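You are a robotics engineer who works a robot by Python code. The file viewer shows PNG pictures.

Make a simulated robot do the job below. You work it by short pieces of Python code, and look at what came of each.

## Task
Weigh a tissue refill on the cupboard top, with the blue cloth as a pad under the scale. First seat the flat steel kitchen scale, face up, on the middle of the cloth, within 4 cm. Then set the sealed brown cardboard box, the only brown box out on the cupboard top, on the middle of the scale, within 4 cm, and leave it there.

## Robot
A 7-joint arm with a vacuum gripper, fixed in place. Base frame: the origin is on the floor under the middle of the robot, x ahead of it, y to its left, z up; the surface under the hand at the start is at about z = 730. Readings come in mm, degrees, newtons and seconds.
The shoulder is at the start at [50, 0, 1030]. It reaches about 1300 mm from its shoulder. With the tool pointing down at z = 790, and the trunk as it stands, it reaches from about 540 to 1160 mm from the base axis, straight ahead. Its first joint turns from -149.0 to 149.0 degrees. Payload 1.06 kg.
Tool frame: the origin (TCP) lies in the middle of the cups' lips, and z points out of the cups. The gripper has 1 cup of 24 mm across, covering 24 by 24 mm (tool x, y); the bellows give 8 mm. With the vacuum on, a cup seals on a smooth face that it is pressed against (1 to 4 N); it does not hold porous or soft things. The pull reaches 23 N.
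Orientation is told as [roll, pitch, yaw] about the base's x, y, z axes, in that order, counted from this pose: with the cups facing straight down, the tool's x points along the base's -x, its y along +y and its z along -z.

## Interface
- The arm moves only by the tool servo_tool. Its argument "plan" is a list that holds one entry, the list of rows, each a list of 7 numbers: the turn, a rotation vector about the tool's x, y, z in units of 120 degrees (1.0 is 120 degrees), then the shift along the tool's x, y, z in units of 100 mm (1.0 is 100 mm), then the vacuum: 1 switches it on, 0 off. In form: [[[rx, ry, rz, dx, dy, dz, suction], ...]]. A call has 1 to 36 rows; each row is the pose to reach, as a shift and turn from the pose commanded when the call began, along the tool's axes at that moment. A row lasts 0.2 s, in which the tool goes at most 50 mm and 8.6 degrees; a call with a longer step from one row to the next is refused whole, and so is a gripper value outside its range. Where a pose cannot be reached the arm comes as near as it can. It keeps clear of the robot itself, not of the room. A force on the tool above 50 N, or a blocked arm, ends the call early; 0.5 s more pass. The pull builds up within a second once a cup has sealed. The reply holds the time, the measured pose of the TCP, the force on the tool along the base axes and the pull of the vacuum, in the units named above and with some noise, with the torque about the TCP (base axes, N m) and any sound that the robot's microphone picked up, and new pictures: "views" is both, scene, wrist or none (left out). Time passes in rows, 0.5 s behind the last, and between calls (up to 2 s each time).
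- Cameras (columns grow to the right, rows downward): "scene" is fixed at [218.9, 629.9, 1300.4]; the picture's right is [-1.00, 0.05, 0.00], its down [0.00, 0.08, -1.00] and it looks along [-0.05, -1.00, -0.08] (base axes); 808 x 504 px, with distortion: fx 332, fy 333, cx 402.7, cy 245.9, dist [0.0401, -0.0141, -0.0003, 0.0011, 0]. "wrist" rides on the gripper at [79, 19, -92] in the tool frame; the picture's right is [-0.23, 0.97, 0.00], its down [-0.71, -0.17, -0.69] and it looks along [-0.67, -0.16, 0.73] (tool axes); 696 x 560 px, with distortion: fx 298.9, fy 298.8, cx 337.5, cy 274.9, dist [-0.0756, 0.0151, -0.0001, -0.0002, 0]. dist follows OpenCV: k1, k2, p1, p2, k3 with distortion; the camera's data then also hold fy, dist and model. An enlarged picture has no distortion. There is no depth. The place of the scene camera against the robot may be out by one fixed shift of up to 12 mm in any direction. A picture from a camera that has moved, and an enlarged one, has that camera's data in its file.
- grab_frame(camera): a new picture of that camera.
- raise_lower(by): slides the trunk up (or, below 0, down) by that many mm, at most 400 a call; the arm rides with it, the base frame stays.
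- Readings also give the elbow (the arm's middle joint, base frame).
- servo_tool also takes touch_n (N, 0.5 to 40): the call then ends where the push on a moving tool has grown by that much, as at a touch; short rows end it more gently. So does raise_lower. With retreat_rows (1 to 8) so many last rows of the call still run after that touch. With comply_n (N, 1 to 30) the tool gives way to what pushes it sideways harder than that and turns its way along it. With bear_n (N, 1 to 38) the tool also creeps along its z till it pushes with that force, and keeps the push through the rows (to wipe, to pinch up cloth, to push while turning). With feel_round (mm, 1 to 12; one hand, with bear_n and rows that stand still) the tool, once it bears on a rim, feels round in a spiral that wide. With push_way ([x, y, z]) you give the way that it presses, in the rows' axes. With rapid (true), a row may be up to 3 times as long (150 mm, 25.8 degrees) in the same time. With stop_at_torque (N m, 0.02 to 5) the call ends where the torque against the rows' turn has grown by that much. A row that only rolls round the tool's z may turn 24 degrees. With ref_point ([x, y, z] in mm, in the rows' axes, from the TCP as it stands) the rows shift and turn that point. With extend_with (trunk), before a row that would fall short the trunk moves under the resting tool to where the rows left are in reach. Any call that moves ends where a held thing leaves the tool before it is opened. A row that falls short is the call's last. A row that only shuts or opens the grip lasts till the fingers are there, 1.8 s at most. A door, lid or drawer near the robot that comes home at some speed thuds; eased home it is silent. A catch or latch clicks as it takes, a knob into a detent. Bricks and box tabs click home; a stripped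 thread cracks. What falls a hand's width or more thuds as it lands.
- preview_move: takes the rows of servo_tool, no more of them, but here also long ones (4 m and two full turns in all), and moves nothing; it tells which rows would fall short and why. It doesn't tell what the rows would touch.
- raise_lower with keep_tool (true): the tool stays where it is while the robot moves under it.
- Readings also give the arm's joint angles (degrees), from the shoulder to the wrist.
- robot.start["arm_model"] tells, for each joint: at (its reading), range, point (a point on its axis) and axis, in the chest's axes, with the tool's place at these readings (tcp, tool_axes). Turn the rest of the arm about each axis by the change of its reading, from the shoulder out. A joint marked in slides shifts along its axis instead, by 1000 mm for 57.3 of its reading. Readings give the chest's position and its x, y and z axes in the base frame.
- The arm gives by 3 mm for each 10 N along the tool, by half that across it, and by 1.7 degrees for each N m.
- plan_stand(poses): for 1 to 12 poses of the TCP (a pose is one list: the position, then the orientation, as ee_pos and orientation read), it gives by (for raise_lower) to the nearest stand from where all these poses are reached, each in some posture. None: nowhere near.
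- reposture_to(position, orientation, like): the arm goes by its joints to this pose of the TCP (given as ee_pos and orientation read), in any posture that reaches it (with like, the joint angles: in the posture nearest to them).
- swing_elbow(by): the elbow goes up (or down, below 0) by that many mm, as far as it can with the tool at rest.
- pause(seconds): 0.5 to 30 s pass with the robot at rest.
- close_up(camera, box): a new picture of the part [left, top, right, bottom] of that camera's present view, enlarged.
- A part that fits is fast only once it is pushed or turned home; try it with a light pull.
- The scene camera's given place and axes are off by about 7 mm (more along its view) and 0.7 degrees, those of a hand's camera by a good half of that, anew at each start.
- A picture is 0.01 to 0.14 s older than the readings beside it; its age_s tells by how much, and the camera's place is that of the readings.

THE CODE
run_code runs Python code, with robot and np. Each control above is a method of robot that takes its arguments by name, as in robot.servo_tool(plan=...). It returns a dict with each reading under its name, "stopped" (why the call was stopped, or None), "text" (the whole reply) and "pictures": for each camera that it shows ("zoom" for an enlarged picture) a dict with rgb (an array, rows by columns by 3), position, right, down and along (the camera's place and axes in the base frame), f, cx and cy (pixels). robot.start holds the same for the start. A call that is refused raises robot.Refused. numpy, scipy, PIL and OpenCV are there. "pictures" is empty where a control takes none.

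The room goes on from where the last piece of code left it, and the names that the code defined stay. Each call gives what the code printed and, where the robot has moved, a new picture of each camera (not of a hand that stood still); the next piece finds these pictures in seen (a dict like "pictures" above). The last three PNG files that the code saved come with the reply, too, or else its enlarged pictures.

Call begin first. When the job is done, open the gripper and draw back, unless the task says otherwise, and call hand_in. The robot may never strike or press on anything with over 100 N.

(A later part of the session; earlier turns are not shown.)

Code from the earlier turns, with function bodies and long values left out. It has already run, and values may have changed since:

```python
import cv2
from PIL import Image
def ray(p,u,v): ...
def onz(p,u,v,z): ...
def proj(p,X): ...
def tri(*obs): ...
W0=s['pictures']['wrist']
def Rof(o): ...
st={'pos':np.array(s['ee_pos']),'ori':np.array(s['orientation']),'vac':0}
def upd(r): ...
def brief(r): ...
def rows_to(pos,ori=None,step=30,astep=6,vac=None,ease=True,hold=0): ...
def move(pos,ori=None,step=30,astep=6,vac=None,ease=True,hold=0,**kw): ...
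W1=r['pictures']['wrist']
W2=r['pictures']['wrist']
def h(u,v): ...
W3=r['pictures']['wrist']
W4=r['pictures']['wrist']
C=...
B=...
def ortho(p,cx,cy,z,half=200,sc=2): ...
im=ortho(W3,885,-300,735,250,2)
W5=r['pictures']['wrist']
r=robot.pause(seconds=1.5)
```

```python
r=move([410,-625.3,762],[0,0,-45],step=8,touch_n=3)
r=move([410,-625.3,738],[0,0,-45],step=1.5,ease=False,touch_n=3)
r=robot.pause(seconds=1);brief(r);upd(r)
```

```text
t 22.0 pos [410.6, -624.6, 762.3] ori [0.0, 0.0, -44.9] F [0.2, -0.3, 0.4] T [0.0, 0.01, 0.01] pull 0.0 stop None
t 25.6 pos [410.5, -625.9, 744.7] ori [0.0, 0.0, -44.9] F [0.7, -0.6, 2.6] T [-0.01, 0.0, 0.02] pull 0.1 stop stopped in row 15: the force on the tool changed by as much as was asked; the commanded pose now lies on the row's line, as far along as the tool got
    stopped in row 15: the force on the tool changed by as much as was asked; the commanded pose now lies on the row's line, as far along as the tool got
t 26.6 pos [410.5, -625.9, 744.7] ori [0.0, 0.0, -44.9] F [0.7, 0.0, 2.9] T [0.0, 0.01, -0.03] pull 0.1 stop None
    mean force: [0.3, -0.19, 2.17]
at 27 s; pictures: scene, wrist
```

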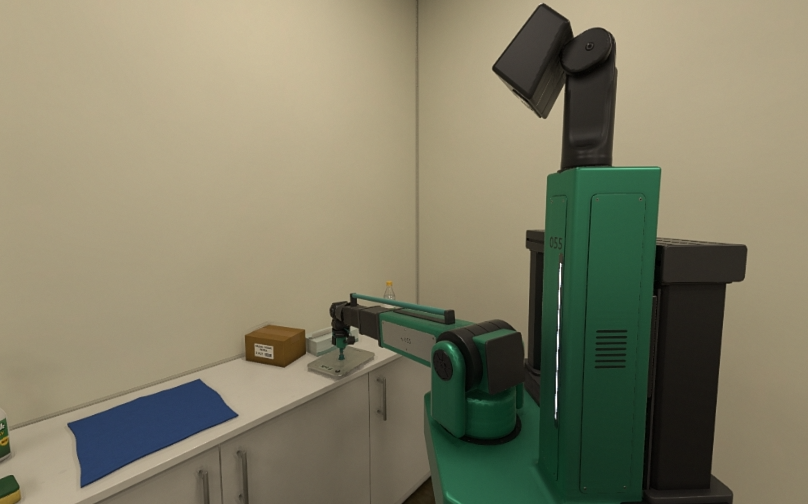

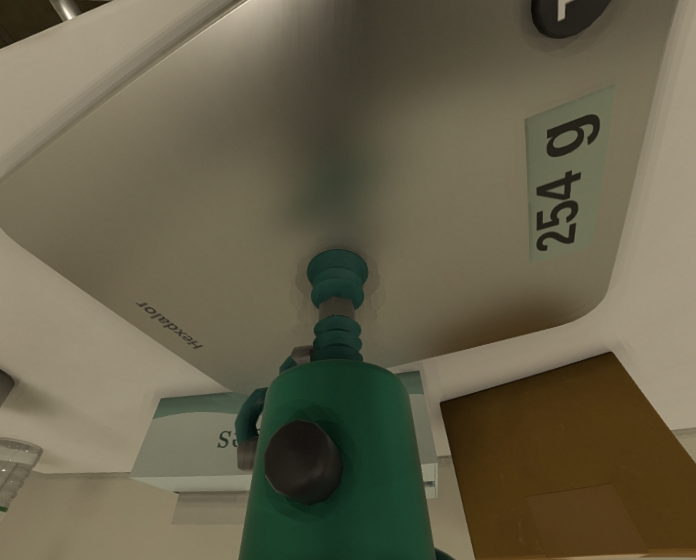

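```python
st['vac']=1
r=robot.servo_tool(plan=[[[0,0,0,0,0,0,1]]*6]);upd(r);brief(r)
if r['pull']>12:
    r=move([410.5,-625.9,765],[0,0,-45],step=2.5)
    r=robot.pause(seconds=1);brief(r);upd(r)
    robot.close_up(camera='scene',box=[280,300,410,390])
```

```text
t 28.3 pos [410.5, -626.4, 745.4] ori [-0.1, 0.0, -44.9] F [1.0, 1.2, 1.9] T [0.01, -0.01, 0.01] pull 23.4 stop None
    mean force: [0.36, 0.78, 2.53]
t 31.0 pos [410.0, -625.3, 762.8] ori [0.0, 0.0, -44.9] F [-0.2, -0.5, -3.7] T [-0.01, 0.04, 0.02] pull 22.7 stop None
t 32.0 pos [410.0, -625.3, 762.6] ori [0.0, 0.0, -44.9] F [-0.1, 0.1, -4.1] T [-0.02, -0.04, 0.02] pull 22.9 stop None
    mean force: [-0.07, -0.14, -4.34]
at 32 s; pictures: scene, wrist, 021_zoom.png
```

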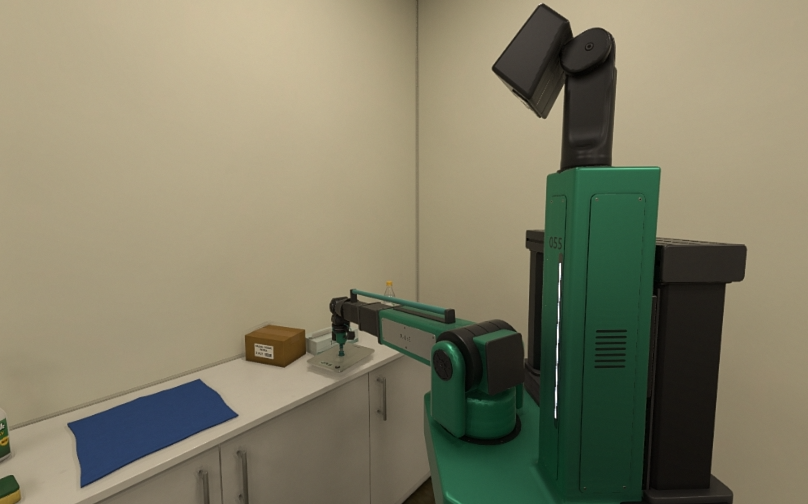

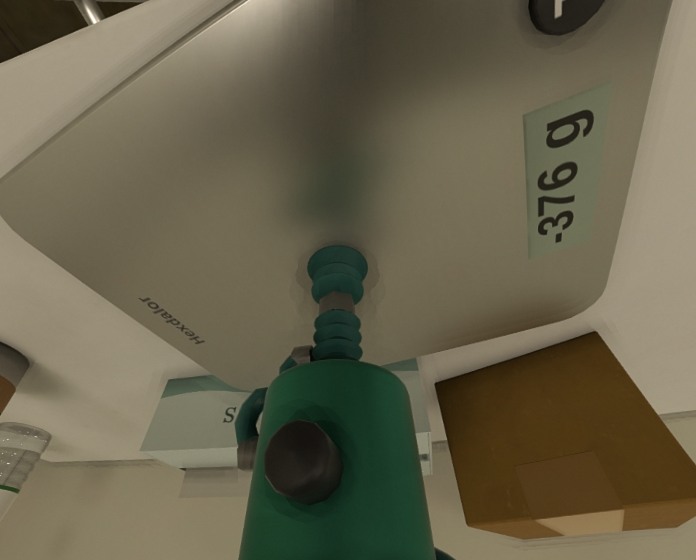

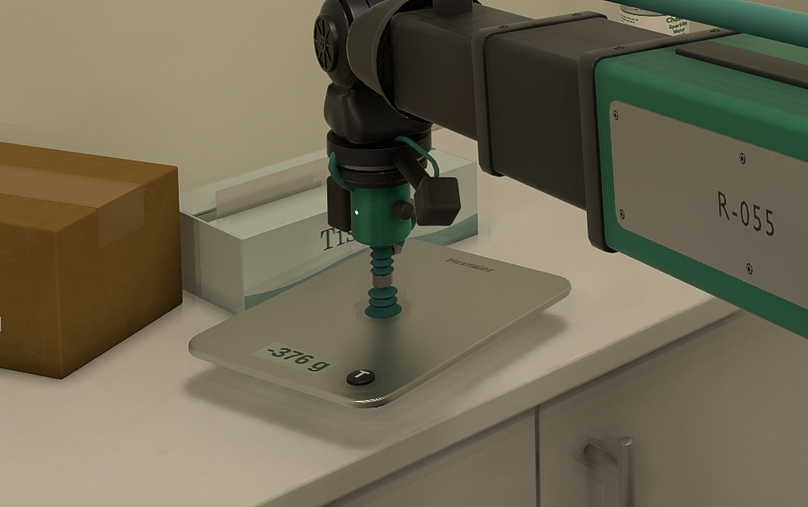

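```python
r=move([410,-622,890],[0,0,-45],step=12)
assert r['pull']>15
r=move([886,-303,890],[0,0,-50],step=26)
assert r['pull']>15
r=move([886,-303,785],[0,0,-50],step=12,hold=3)
print(r['text'])
robot.close_up(camera='scene',box=[40,330,260,504])
```

```text
t 35.7 pos [409.9, -621.5, 890.4] ori [0.0, -0.1, -45.2] F [-0.5, -0.8, -5.1] T [-0.03, -0.05, -0.01] pull 23.1 stop None
t 43.1 pos [885.9, -302.1, 887.6] ori [0.1, 0.1, -50.0] F [-0.4, -0.5, -4.8] T [-0.01, -0.01, 0.02] pull 22.7 stop None
t 46.6 pos [887.1, -303.1, 786.9] ori [0.1, 0.1, -50.0] F [0.3, 0.4, -4.5] T [0.01, -0.02, 0.01] pull 23.0 stop None
    mean force: [0.06, 0.03, -4.52]
time: 46.6
ee_pos: [887.1, -303.1, 786.9]
orientation: [0.1, 0.1, -50.0]
force: [0.3, 0.4, -4.5]
mean force: [0.06, 0.03, -4.52]
ft_torque: [0.01, -0.02, 0.01]
pull: 23.0
joint angles: [19.9, 86.8, 11.8, 11.8, 0.1, -86.7, 30.0]
elbow: [789.1, -268.7, 986.5]
joints allow a turn about the tool's z of: [140.0, -200.0]
trunk travel left (down, up): [-525.0, 185.0]
chest position: [0.2, -0.3, 1029.9]
chest axes: [[1.0, 0.0, -0.0003], [0.0, 1.0, 0.0001], [0.0003, -0.0001, 1.0]]
at 47 s; pictures: scene, wrist, 026_zoom.png
```

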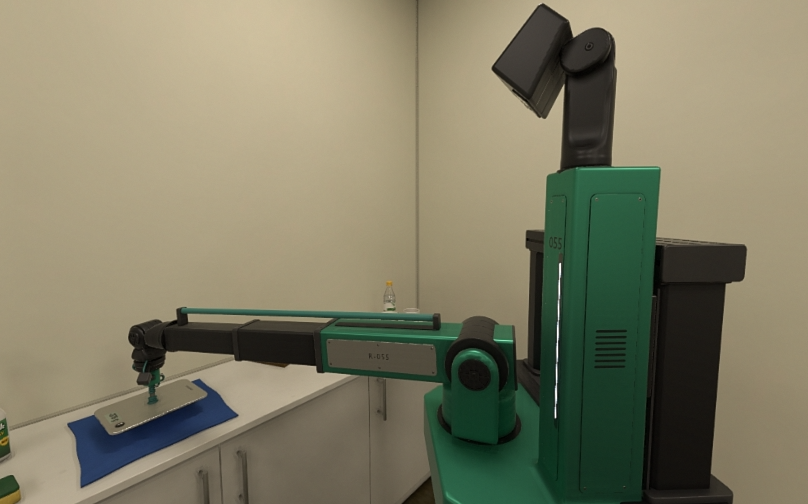

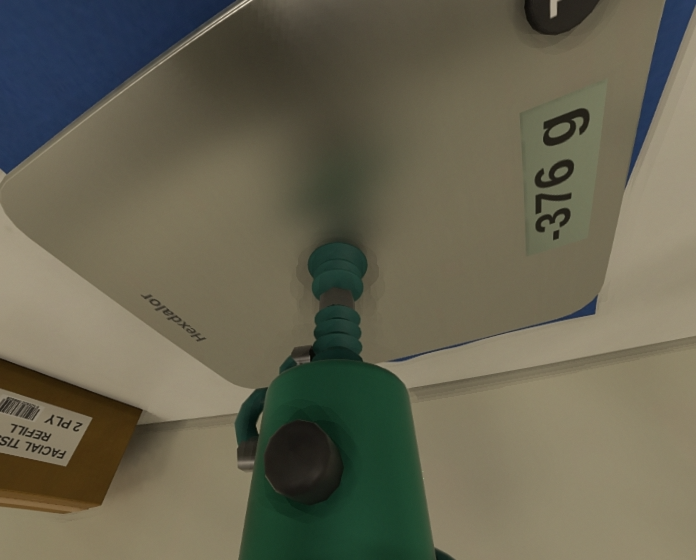

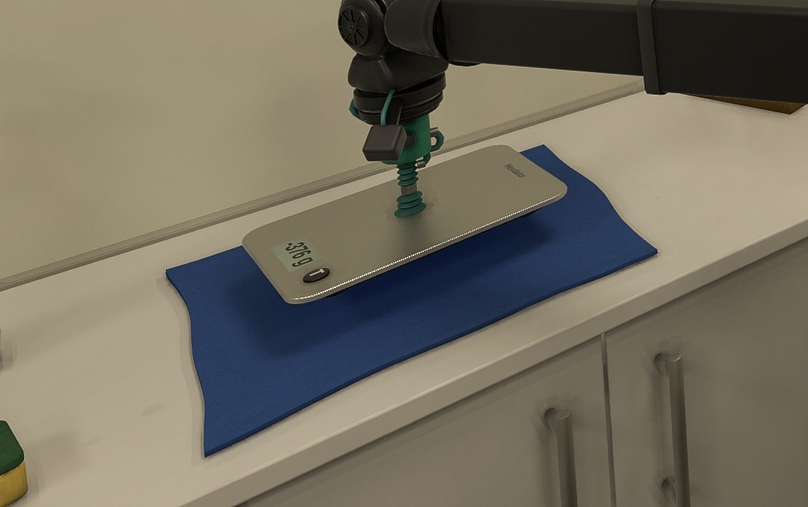

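```python
r=move([885,-303,766],[0,0,-50],step=5,touch_n=3)
r=move([885,-303,742],[0,0,-50],step=1.2,ease=False,touch_n=5)
r=robot.pause(seconds=1);brief(r);upd(r)
robot.close_up(camera='scene',box=[40,330,260,504])
```

```text
t 48.4 pos [885.0, -302.7, 765.2] ori [0.1, 0.1, -50.0] F [-0.7, -0.2, -3.9] T [0.0, -0.04, -0.01] pull 22.9 stop None
t 51.9 pos [884.5, -303.8, 752.4] ori [0.1, 0.1, -50.0] F [0.4, 0.2, -1.4] T [0.0, 0.0, -0.01] pull 22.3 stop stopped in row 15: the force on the tool changed by as much as was asked; the commanded pose now lies on the row's line, as far along as the tool got
    stopped in row 15: the force on the tool changed by as much as was asked; the commanded pose now lies on the row's line, as far along as the tool got
t 52.9 pos [882.2, -304.2, 753.5] ori [0.1, 0.0, -50.0] F [1.0, 0.1, -2.3] T [-0.01, -0.04, 0.03] pull 23.1 stop None
    mean force: [1.13, 0.03, -1.83]
at 53 s; pictures: scene, wrist, 031_zoom.png
```

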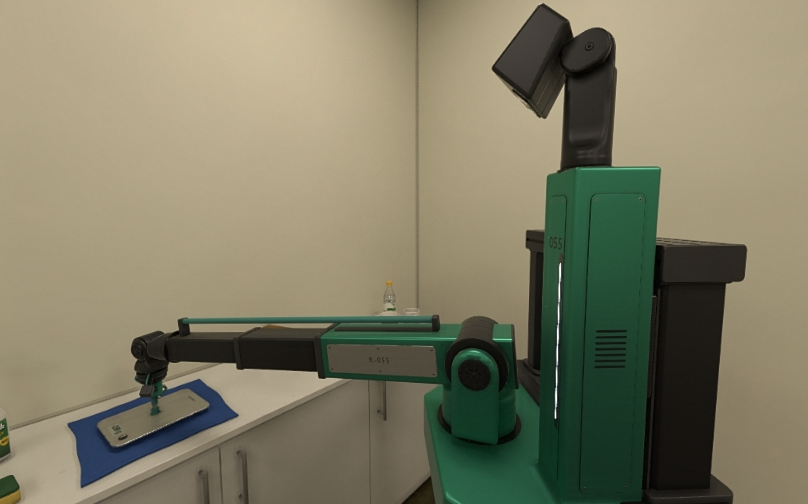

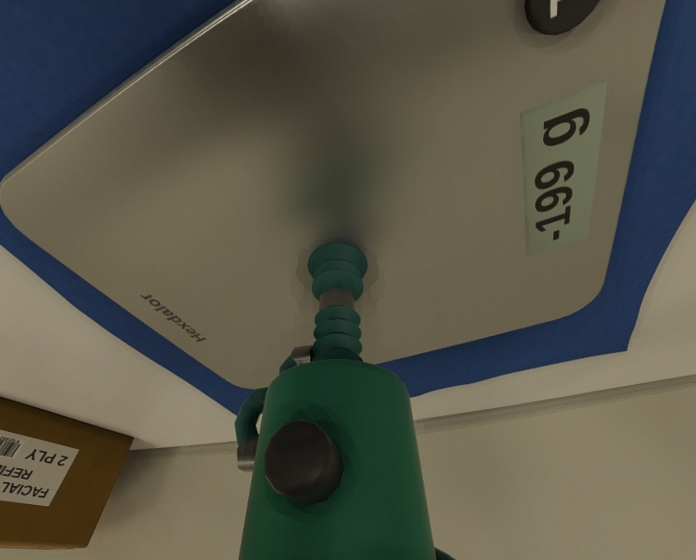

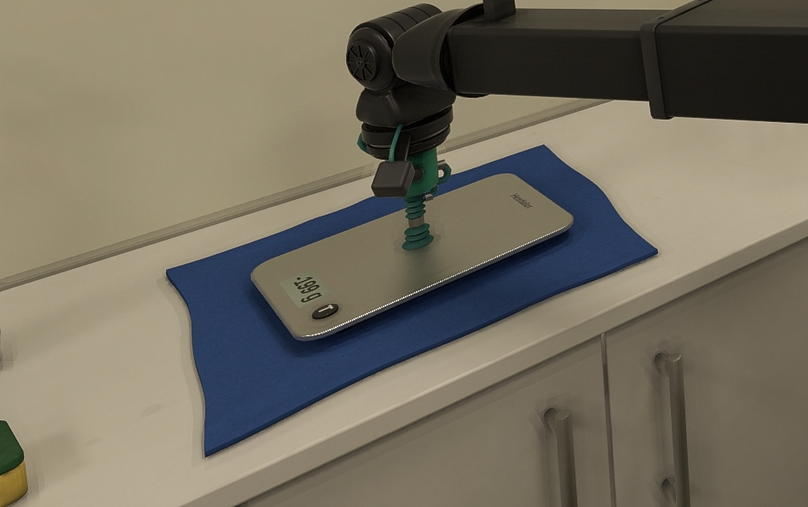

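```python
r=robot.servo_tool(plan=[[[0,0,0,0,0,.01,1],[0,0,0,0,0,.02,1]]+[[0,0,0,0,0,.02,1]]*3]);upd(r);brief(r)
st['vac']=0
r=robot.servo_tool(plan=[[[0,0,0,0,0,0,0]]*7]);upd(r);brief(r)
assert r['pull']<1
p=st['pos'].copy()
r=move(p+[0,0,25],[0,0,-50],step=4,hold=3)
assert r['force'][2]>-2
r=move([830,-250,1010],[0,0,-50],step=30,views='both');W6=r['pictures']['wrist']
Image.fromarray(np.hstack([ortho(W6,885,-303,735,250,1.6),ortho(W6,885,-303,754,250,1.6)])).save('o1.png')
```

```text
t 54.0 pos [883.3, -302.9, 752.7] ori [0.1, 0.0, -50.0] F [1.5, -0.1, 1.3] T [0.01, 0.02, 0.03] pull 23.4 stop None
    mean force: [1.32, 0.18, 1.14]
t 56.0 pos [883.2, -303.7, 751.0] ori [-0.3, -0.4, -49.9] F [0.0, 0.1, 0.5] T [0.01, 0.02, -0.03] pull 0.0 stop None
    mean force: [0.17, -0.28, 0.84]
t 58.7 pos [884.0, -303.8, 774.3] ori [0.2, -0.1, -50.1] F [0.1, 0.4, 0.5] T [-0.04, 0.01, -0.01] pull 0.1 stop None
    mean force: [-0.21, -0.31, -0.22]
t 61.8 pos [833.8, -249.6, 1010.6] ori [-0.2, 0.3, -50.0] F [-0.2, 0.4, -0.8] T [-0.01, -0.04, 0.01] pull 0.1 stop None
at 62 s; pictures: scene, wrist, o1.png
```

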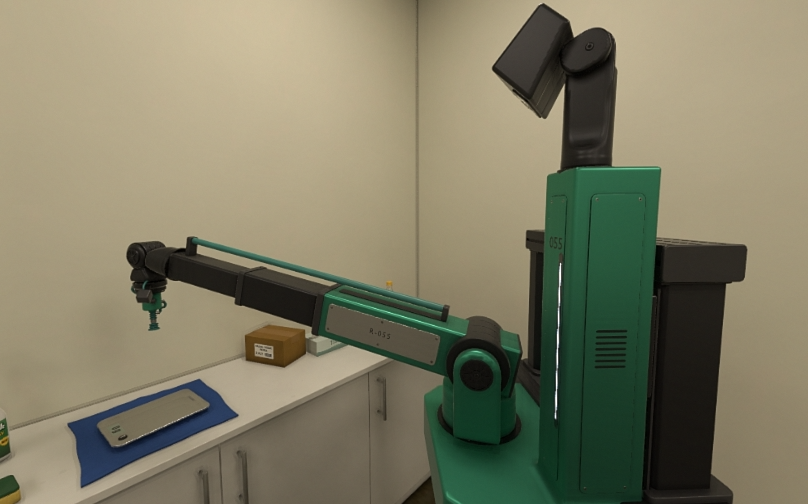

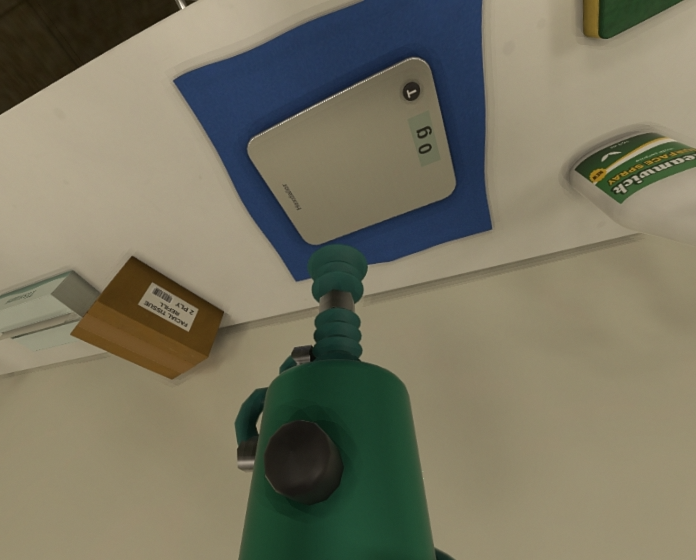

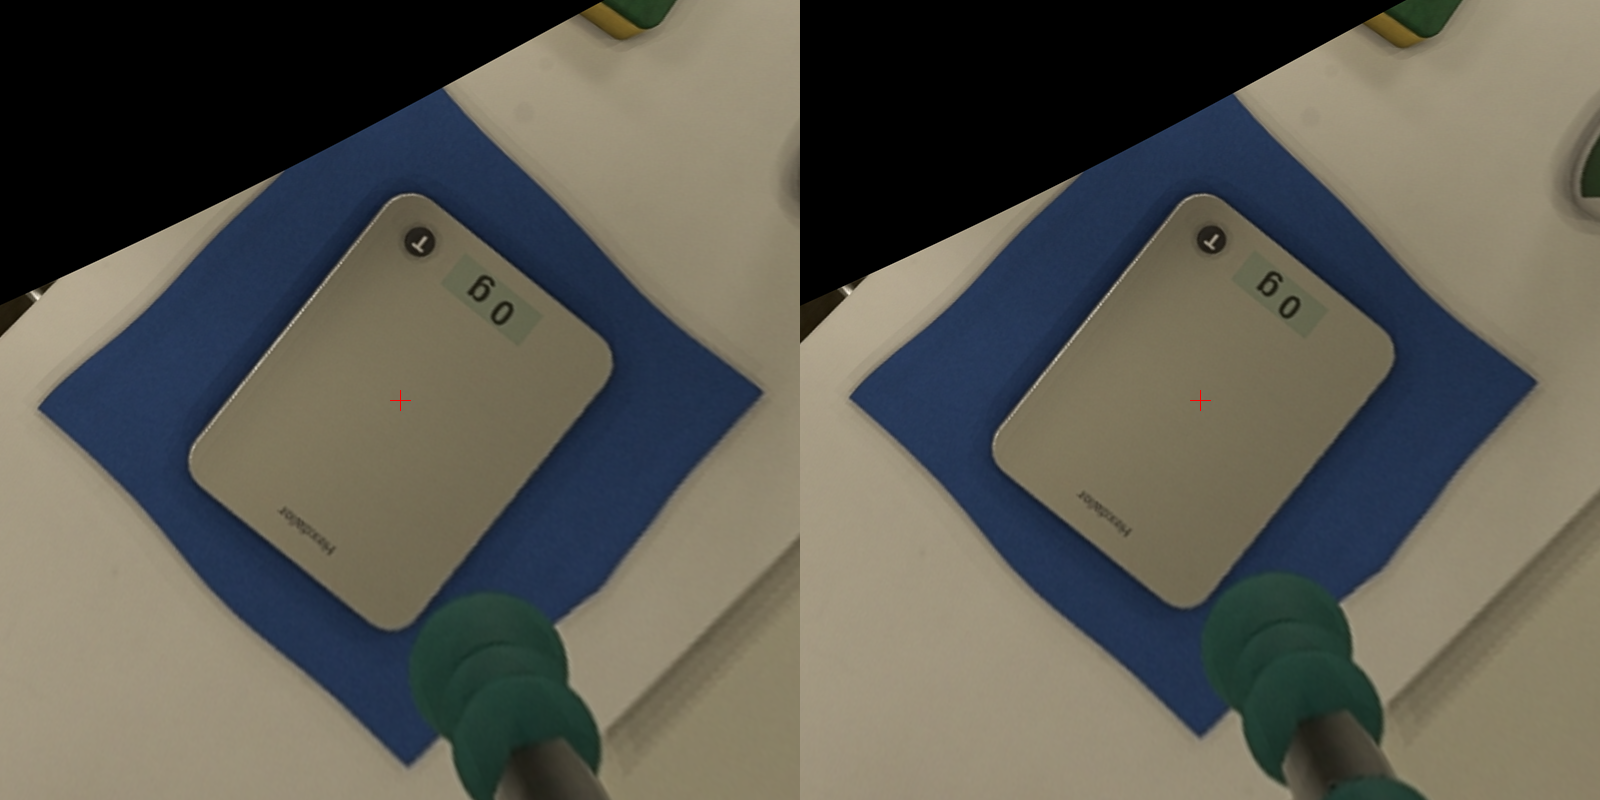

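```python
r=move([660,-660,1010],[0,0,-45],step=35,hold=2,views='wrist');W7=r['pictures']['wrist']
Image.fromarray(np.hstack([ortho(W7,684,-699,833,200,2),ortho(W7,684,-699,731,200,2)])).save('o1.png')
for uv in [(850,526),(1390,428),(95,658)]:
    X=onz(W2,*h(*uv),731);print(X,(X[0]-X[1])*.7071)
for uv in [(860,542),(1390,440)]:
    X=onz(W2,*h(*uv),731);print(X,(X[0]-X[1])*.7071)
```

```text
t 66.4 pos [657.0, -661.5, 1010.5] ori [0.0, 0.0, -45.0] F [-0.2, -0.2, -0.3] T [0.0, 0.0, 0.0] pull 0.0 stop None
    mean force: [0.01, 0.19, 0.07]
[ 837.3 -696.2  731. ] 1084.3287406232203
[1141.8 -388.1  731. ] 1081.8290803162429
[  246.  -1286.7   731. ] 1083.7394023221564
[ 857.6 -705.4  731. ] 1105.2083632326453
[1155.9 -392.5  731. ] 1094.8620111690495
at 66 s; pictures: scene, wrist, o1.png
```

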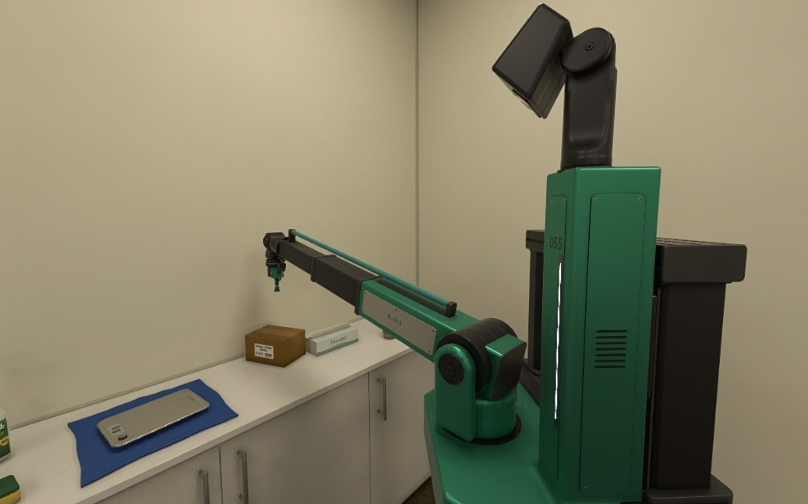

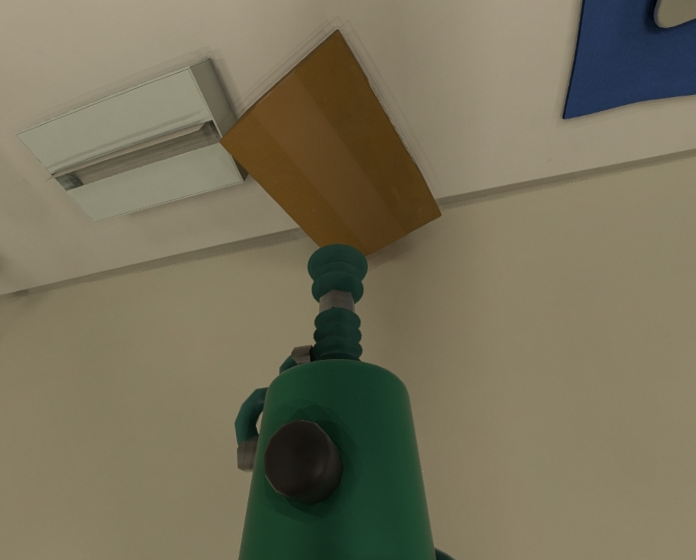

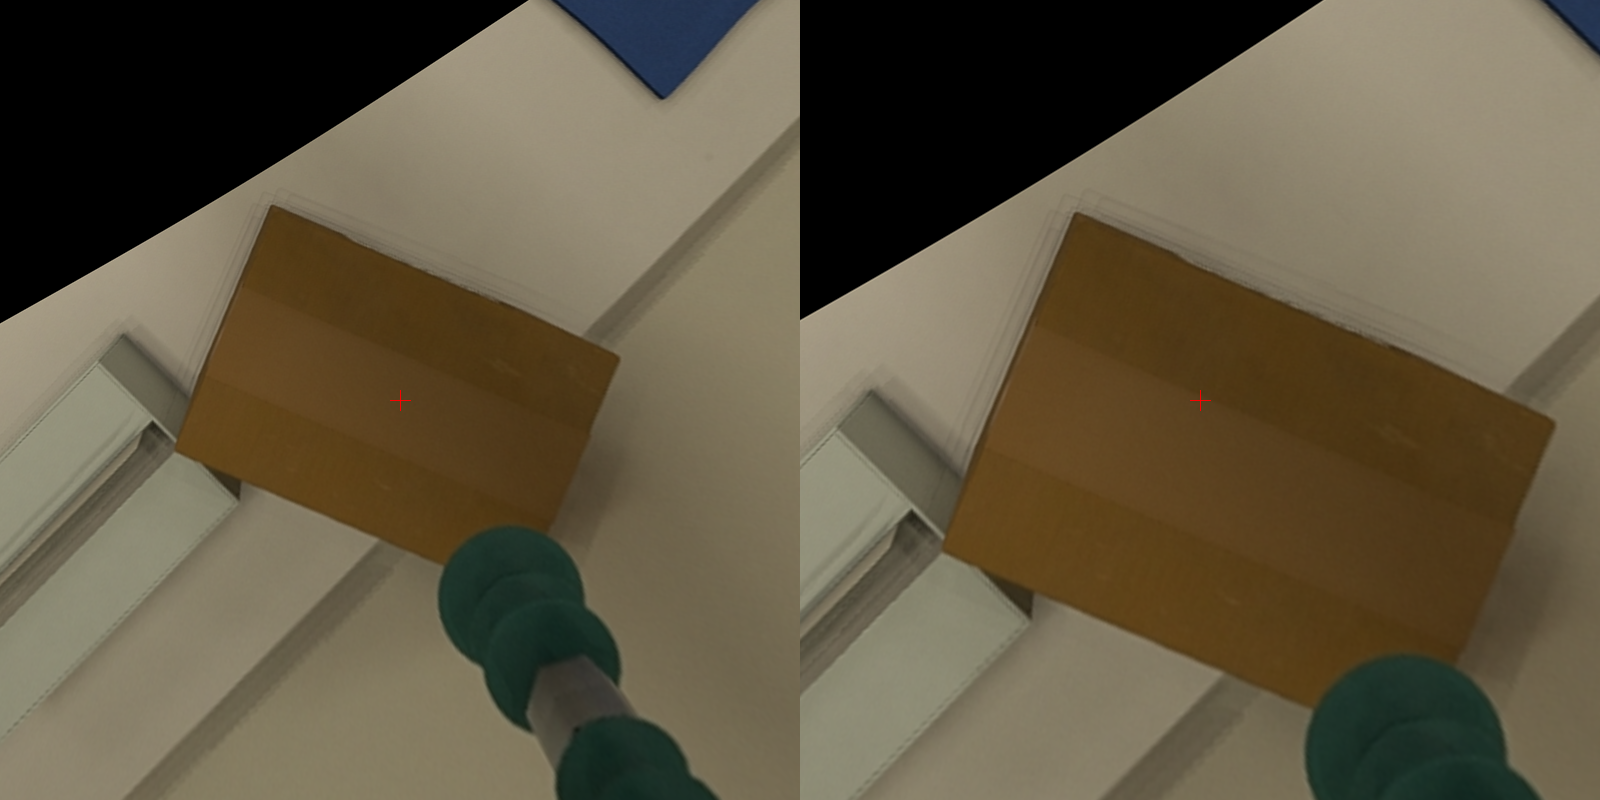

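```python
r=move([683,-700,885],[0,0,-45],step=20,hold=2)
r=move([683,-700,846],[0,0,-45],step=6,touch_n=3)
r=move([683,-700,818],[0,0,-45],step=1.4,ease=False,touch_n=3.5)
r=robot.pause(seconds=1);brief(r);upd(r)
st['vac']=1
r=robot.servo_tool(plan=[[[0,0,0,0,0,0,1]]*6]);upd(r);brief(r)
robot.close_up(camera='scene',box=[220,260,370,380])
```

```text
t 69.4 pos [684.9, -699.2, 884.9] ori [0.0, 0.0, -45.0] F [-0.9, -0.2, -0.1] T [0.0, 0.01, 0.02] pull 0.1 stop None
    mean force: [0.07, 0.0, -0.24]
t 71.8 pos [682.0, -700.7, 846.6] ori [0.0, 0.1, -45.0] F [0.3, 0.6, 0.7] T [0.02, -0.01, -0.01] pull 0.1 stop None
t 75.6 pos [681.9, -700.3, 829.7] ori [0.0, 0.0, -45.0] F [0.9, 0.5, 1.9] T [-0.03, 0.01, -0.04] pull 0.2 stop stopped in row 16: the force on the tool changed by as much as was asked; the commanded pose now lies on the row's line, as far along as the tool got
    stopped in row 16: the force on the tool changed by as much as was asked; the commanded pose now lies on the row's line, as far along as the tool got
t 76.6 pos [681.9, -700.3, 829.7] ori [0.0, 0.0, -45.0] F [-0.8, -1.4, 3.5] T [-0.02, 0.06, 0.01] pull 0.0 stop None
    mean force: [0.12, -0.26, 2.87]
t 78.3 pos [681.9, -700.3, 829.6] ori [0.0, 0.0, -45.0] F [-0.3, 0.0, 1.9] T [0.0, -0.01, 0.02] pull 22.8 stop None
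    mean force: [0.15, -0.18, 2.24]
at 78 s; pictures: scene, wrist, 045_zoom.png
```

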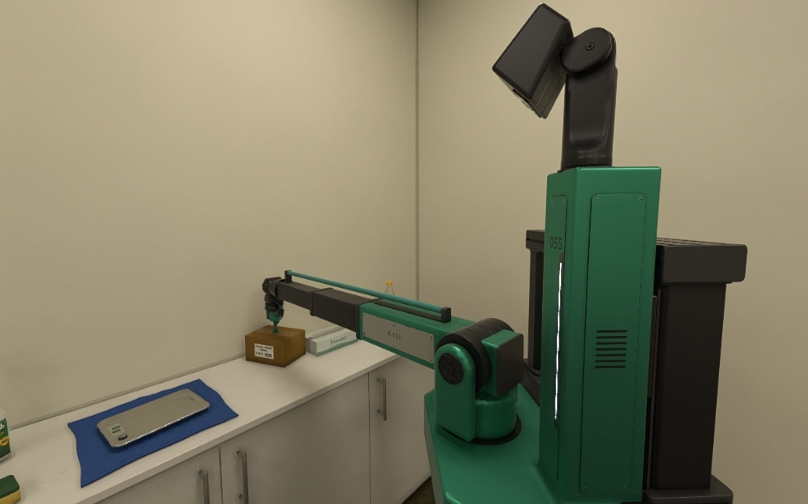

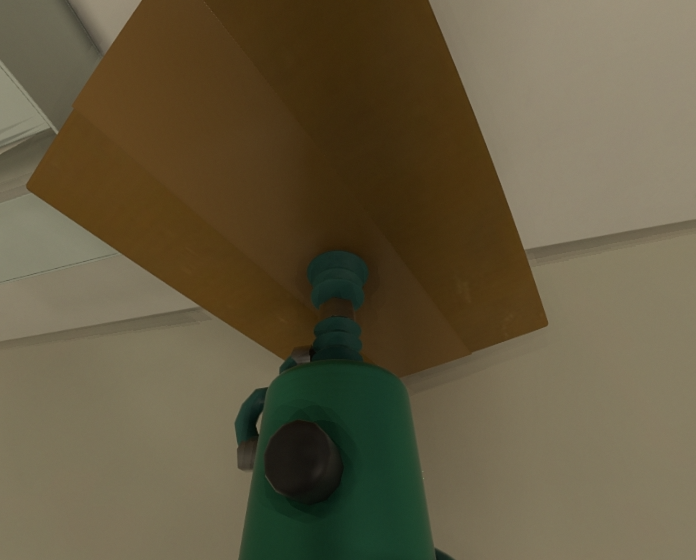

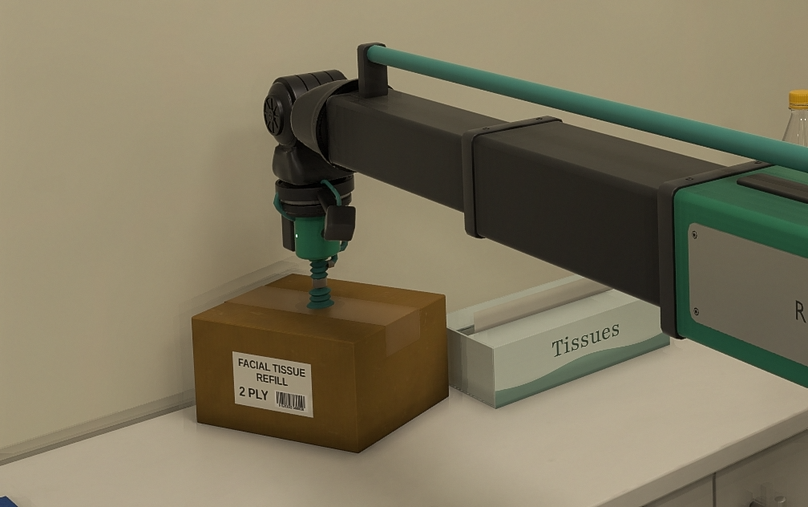

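```python
r=move([681.5,-697,852],[0,0,-45],step=2.5)
r=robot.pause(seconds=1);brief(r);upd(r)
robot.close_up(camera='scene',box=[220,260,370,380])
```

```text
t 81.6 pos [681.4, -696.3, 850.0] ori [0.0, 0.0, -45.0] F [1.0, -0.5, -1.8] T [0.02, 0.03, 0.04] pull 23.1 stop None
t 82.6 pos [681.4, -696.3, 850.0] ori [0.0, 0.0, -45.0] F [-0.2, -0.3, -1.0] T [0.01, -0.01, 0.01] pull 23.5 stop None
    mean force: [-0.09, 0.04, -1.54]
at 83 s; pictures: scene, wrist, 049_zoom.png
```

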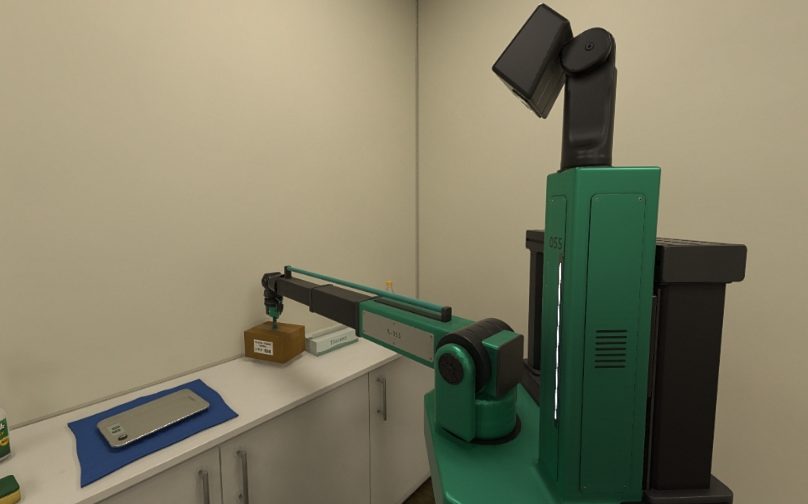

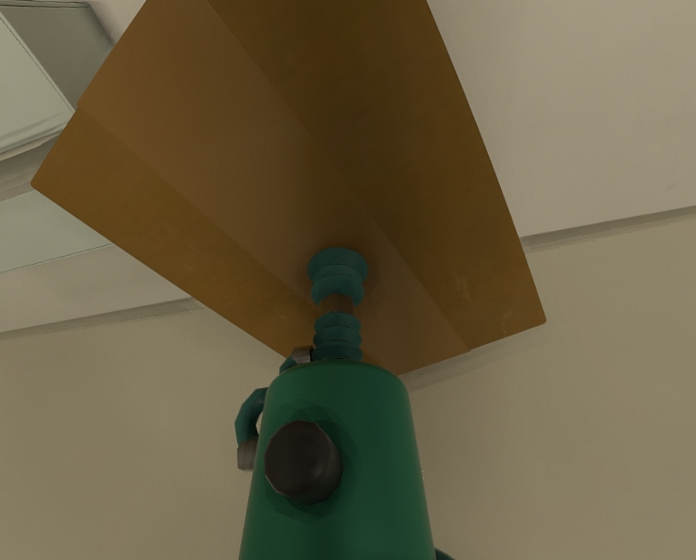

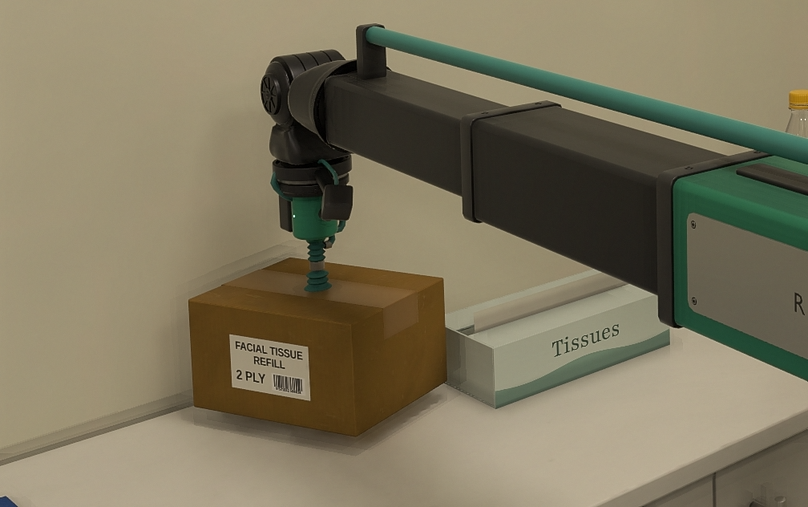

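```python
r=move([686,-665,930],[0,0,-45],step=12)
assert r['pull']>15
r=move([878.5,-306.5,930],[0,0,-60.3],step=24)
assert r['pull']>15
r=move([878.5,-306.5,880],[0,0,-60.3],step=8,hold=3)
robot.close_up(camera='scene',box=[40,320,260,494])
```

```text
t 85.4 pos [686.2, -665.5, 931.1] ori [0.0, 0.0, -45.0] F [0.4, 0.1, -1.5] T [-0.03, 0.03, -0.02] pull 22.9 stop None
t 91.2 pos [876.6, -305.0, 928.8] ori [-0.1, -0.1, -60.1] F [0.3, -0.2, -2.4] T [-0.04, 0.01, 0.02] pull 23.4 stop None
t 93.9 pos [880.3, -308.5, 882.5] ori [-0.1, 0.0, -60.5] F [-0.4, 0.1, -0.9] T [0.02, -0.03, -0.05] pull 22.7 stop None
    mean force: [0.06, -0.21, -1.64]
at 94 s; pictures: scene, wrist, 054_zoom.png
```

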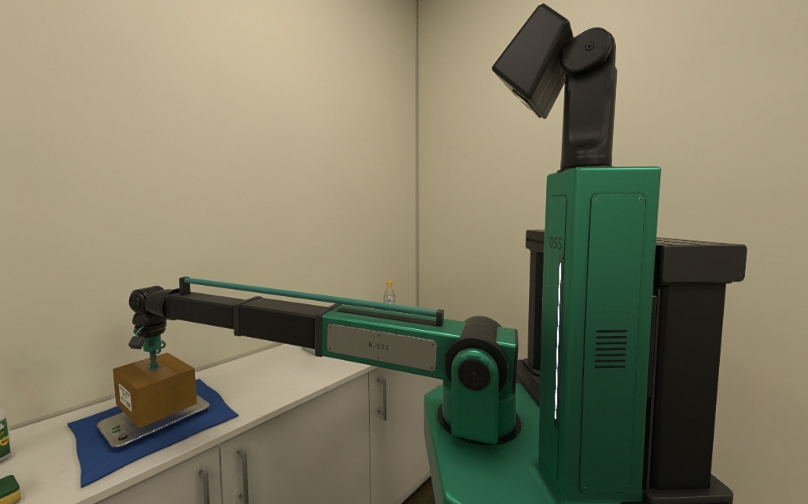

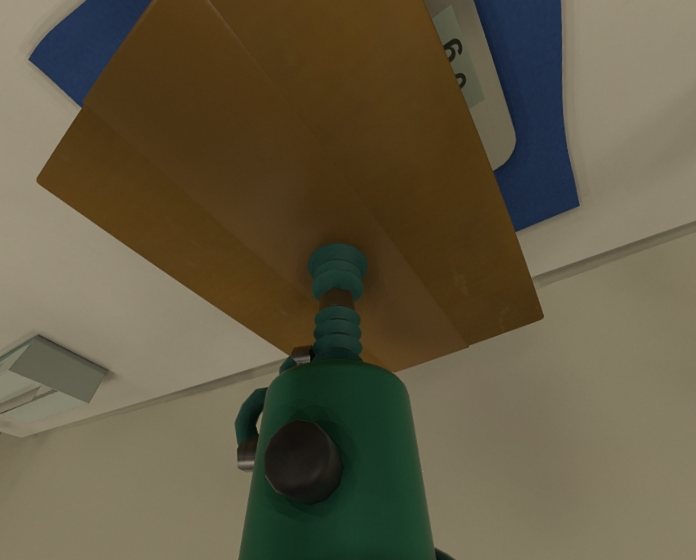

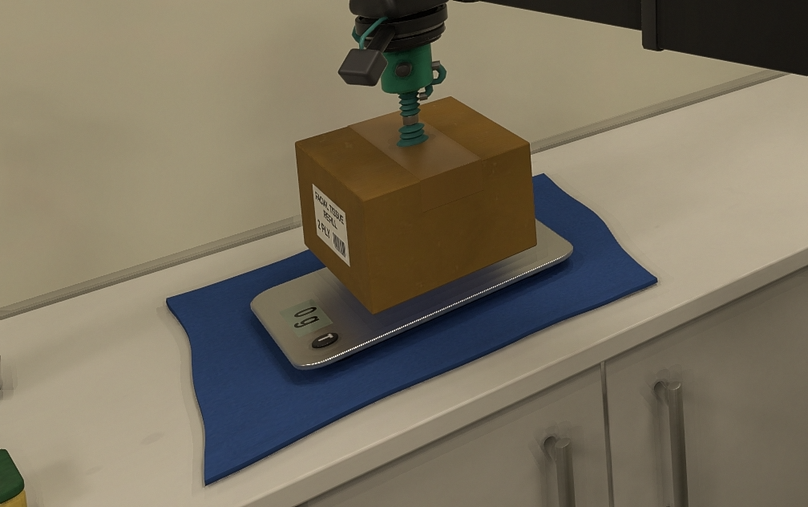

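```python
r=move([879,-307,868],[0,0,-60.3],step=4,touch_n=3)
r=move([879,-307,847],[0,0,-60.3],step=1.0,ease=False,touch_n=3)
r=robot.pause(seconds=1);brief(r);upd(r)
robot.close_up(camera='scene',box=[70,345,230,470])
```

```text
t 95.4 pos [879.5, -306.5, 867.0] ori [-0.1, 0.0, -60.5] F [0.1, 0.0, -1.4] T [0.02, -0.02, -0.01] pull 22.8 stop None
t 98.6 pos [878.2, -306.2, 856.9] ori [0.1, 0.3, -60.1] F [1.3, 0.8, 0.1] T [-0.05, -0.03, -0.02] pull 22.5 stop stopped in row 13: the force on the tool changed by as much as was asked; the commanded pose now lies on the row's line, as far along as the tool got
    stopped in row 13: the force on the tool changed by as much as was asked; the commanded pose now lies on the row's line, as far along as the tool got
t 99.6 pos [878.2, -306.2, 856.9] ori [0.1, 0.3, -60.1] F [-0.2, 0.5, 0.3] T [0.0, 0.03, 0.03] pull 23.1 stop None
    mean force: [-0.44, 0.49, 0.0]
at 100 s; pictures: scene, wrist, 059_zoom.png
```

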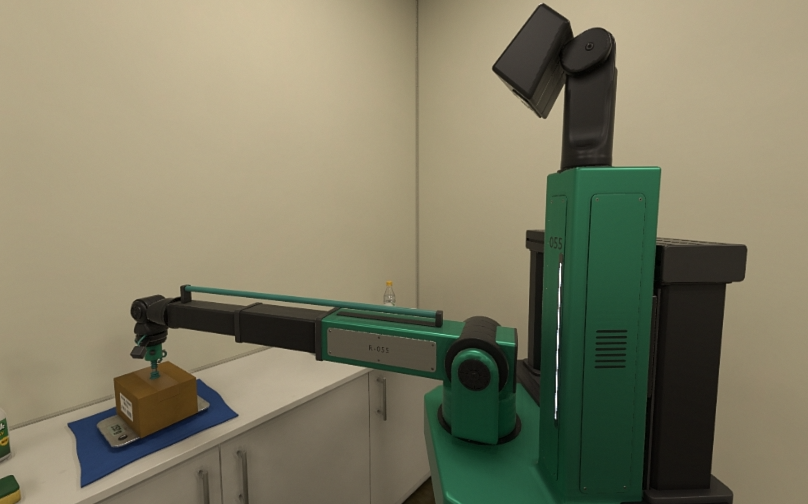

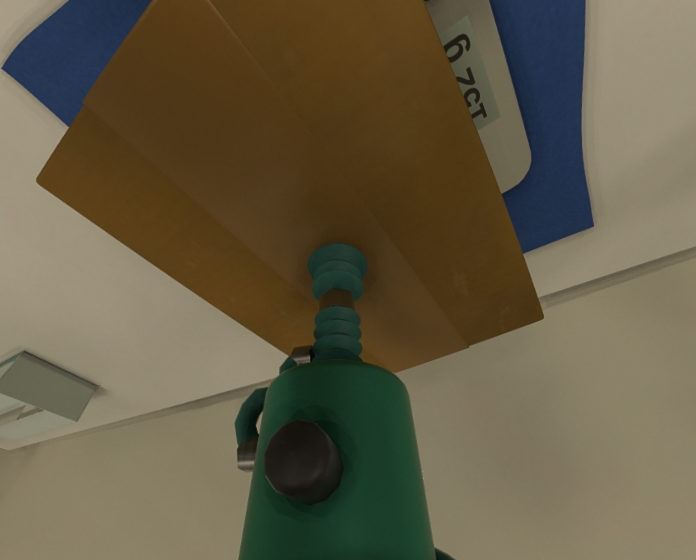

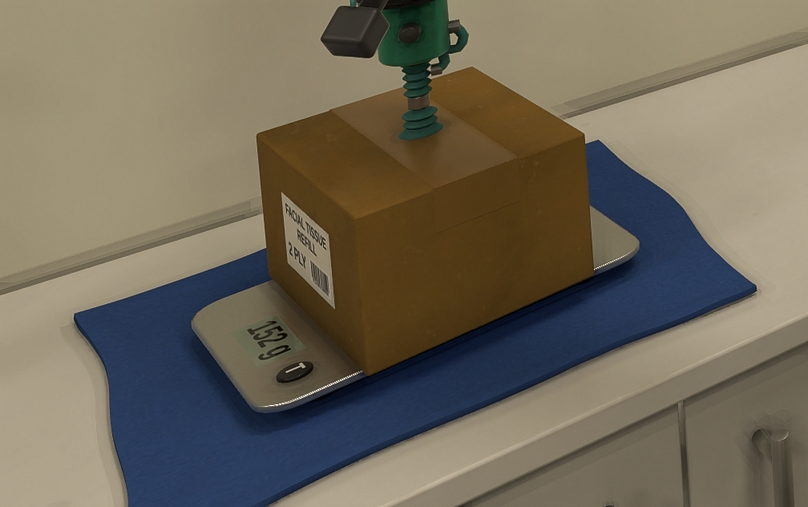

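```python
st['vac']=0
r=robot.servo_tool(plan=[[[0,0,0,0,0,0,0]]*7]);upd(r);brief(r)
assert r['pull']<1
p=st['pos'].copy()
r=move(p+[0,0,30],[0,0,-60.3],step=4,hold=3)
r=move([800,-220,1100],[0,0,-50],step=30,hold=2,views='both');W8=r['pictures']['wrist']
Image.fromarray(np.hstack([ortho(W8,885,-302,z,250,1.2) for z in (735,754,856)])).save('o1.png')
z=robot.close_up(camera='scene',box=[70,345,230,470])['pictures']['zoom'];Image.fromarray(z['rgb']).save('z1.png')
z=robot.close_up(camera='scene',box=[230,290,430,415])['pictures']['zoom'];Image.fromarray(z['rgb']).save('z2.png')
```

```text
t 101.3 pos [878.1, -306.1, 856.7] ori [0.3, 0.2, -60.0] F [-0.3, -0.5, -1.0] T [0.06, 0.01, 0.01] pull 0.1 stop None
    mean force: [-0.15, 0.04, 0.07]
t 104.4 pos [878.8, -307.2, 886.7] ori [0.1, -0.1, -60.2] F [-0.6, -0.2, 0.5] T [0.02, -0.03, 0.01] pull 0.2 stop None
    mean force: [-0.35, 0.17, -0.04]
t 107.5 pos [800.3, -217.7, 1100.2] ori [-0.2, -0.3, -50.3] F [-0.9, 0.3, 1.0] T [0.0, -0.04, -0.01] pull 0.0 stop None
    mean force: [0.32, -0.28, -0.11]
at 108 s; pictures: scene, wrist, o1.png, z1.png, z2.png
```

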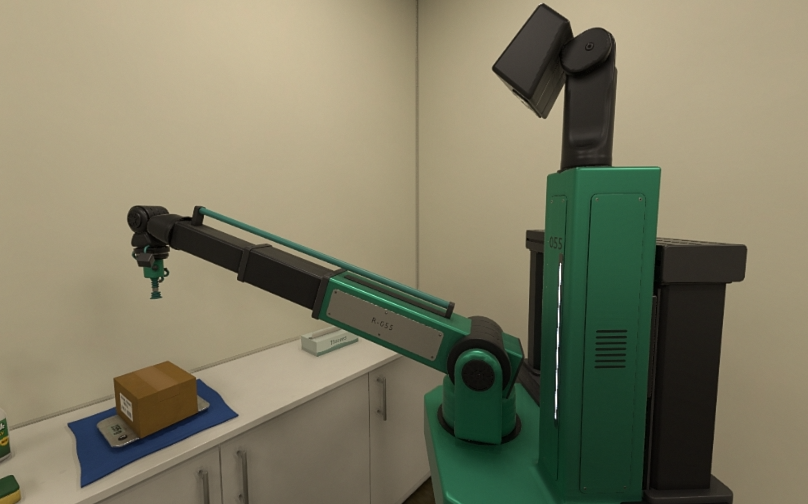

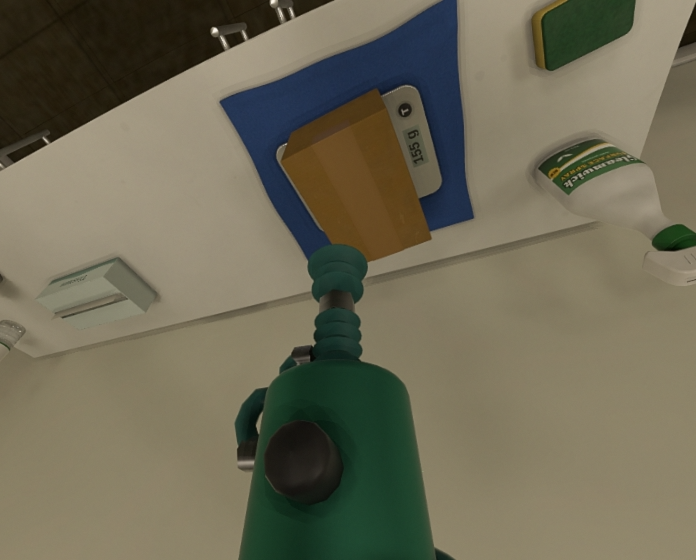

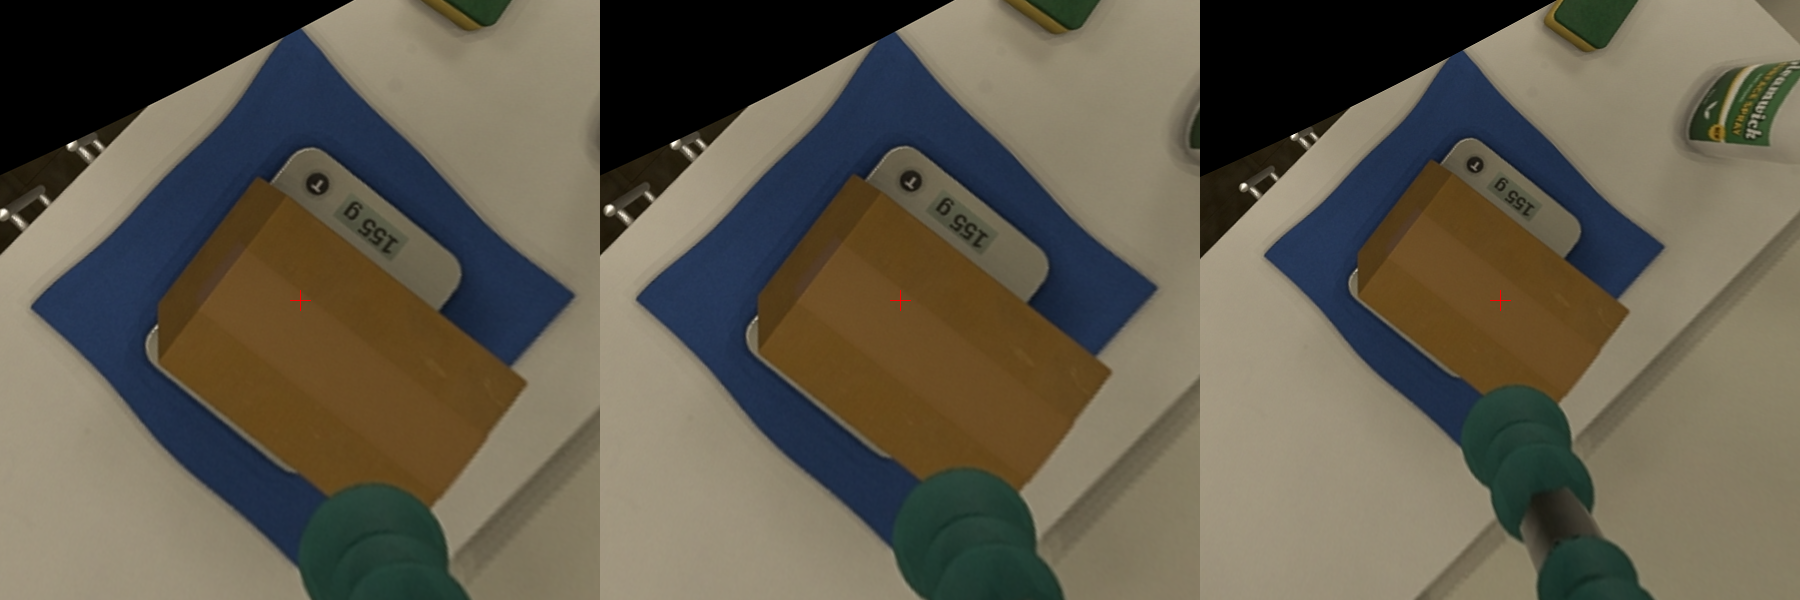

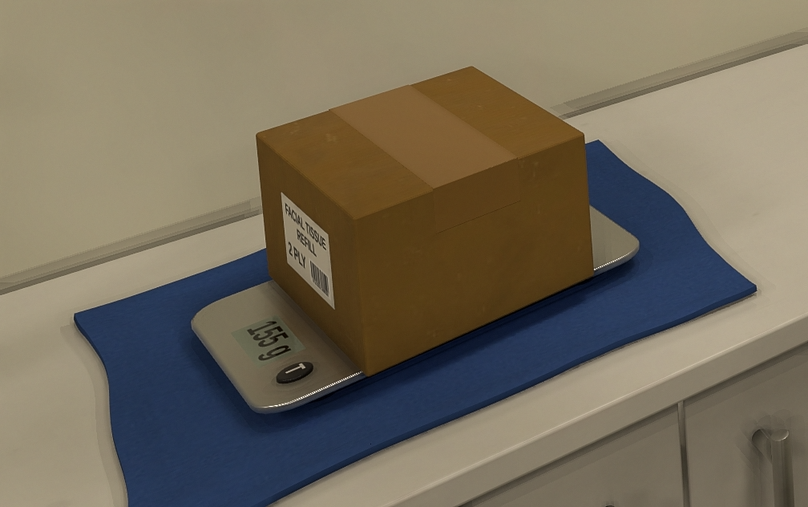

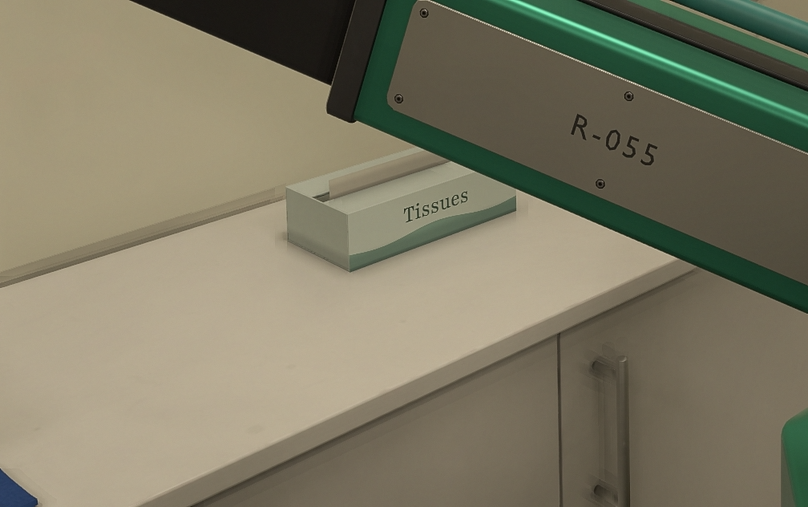

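```python
r=move([358.9,-674.7,1060],[0,0,0],step=35,hold=2)
r=move([358.9,-674.7,1020.4],[0,0,0],step=15,hold=2,views='both')
z=robot.close_up(camera='scene',box=[230,290,430,415])
z=robot.close_up(camera='scene',box=[0,340,260,504])
```

```text
t 113.9 pos [358.8, -674.1, 1057.9] ori [0.2, 0.0, -0.1] F [0.0, -0.2, 0.6] T [0.01, -0.03, 0.0] pull 0.1 stop None
    mean force: [-0.04, -0.17, 0.11]
t 115.2 pos [360.4, -675.4, 1021.1] ori [0.2, 0.0, -0.1] F [-0.8, 0.8, -0.4] T [0.01, 0.01, 0.05] pull 0.0 stop None
    mean force: [-0.17, -0.04, -0.28]
at 115 s; pictures: scene, wrist, 069_zoom.png, 070_zoom.png
```

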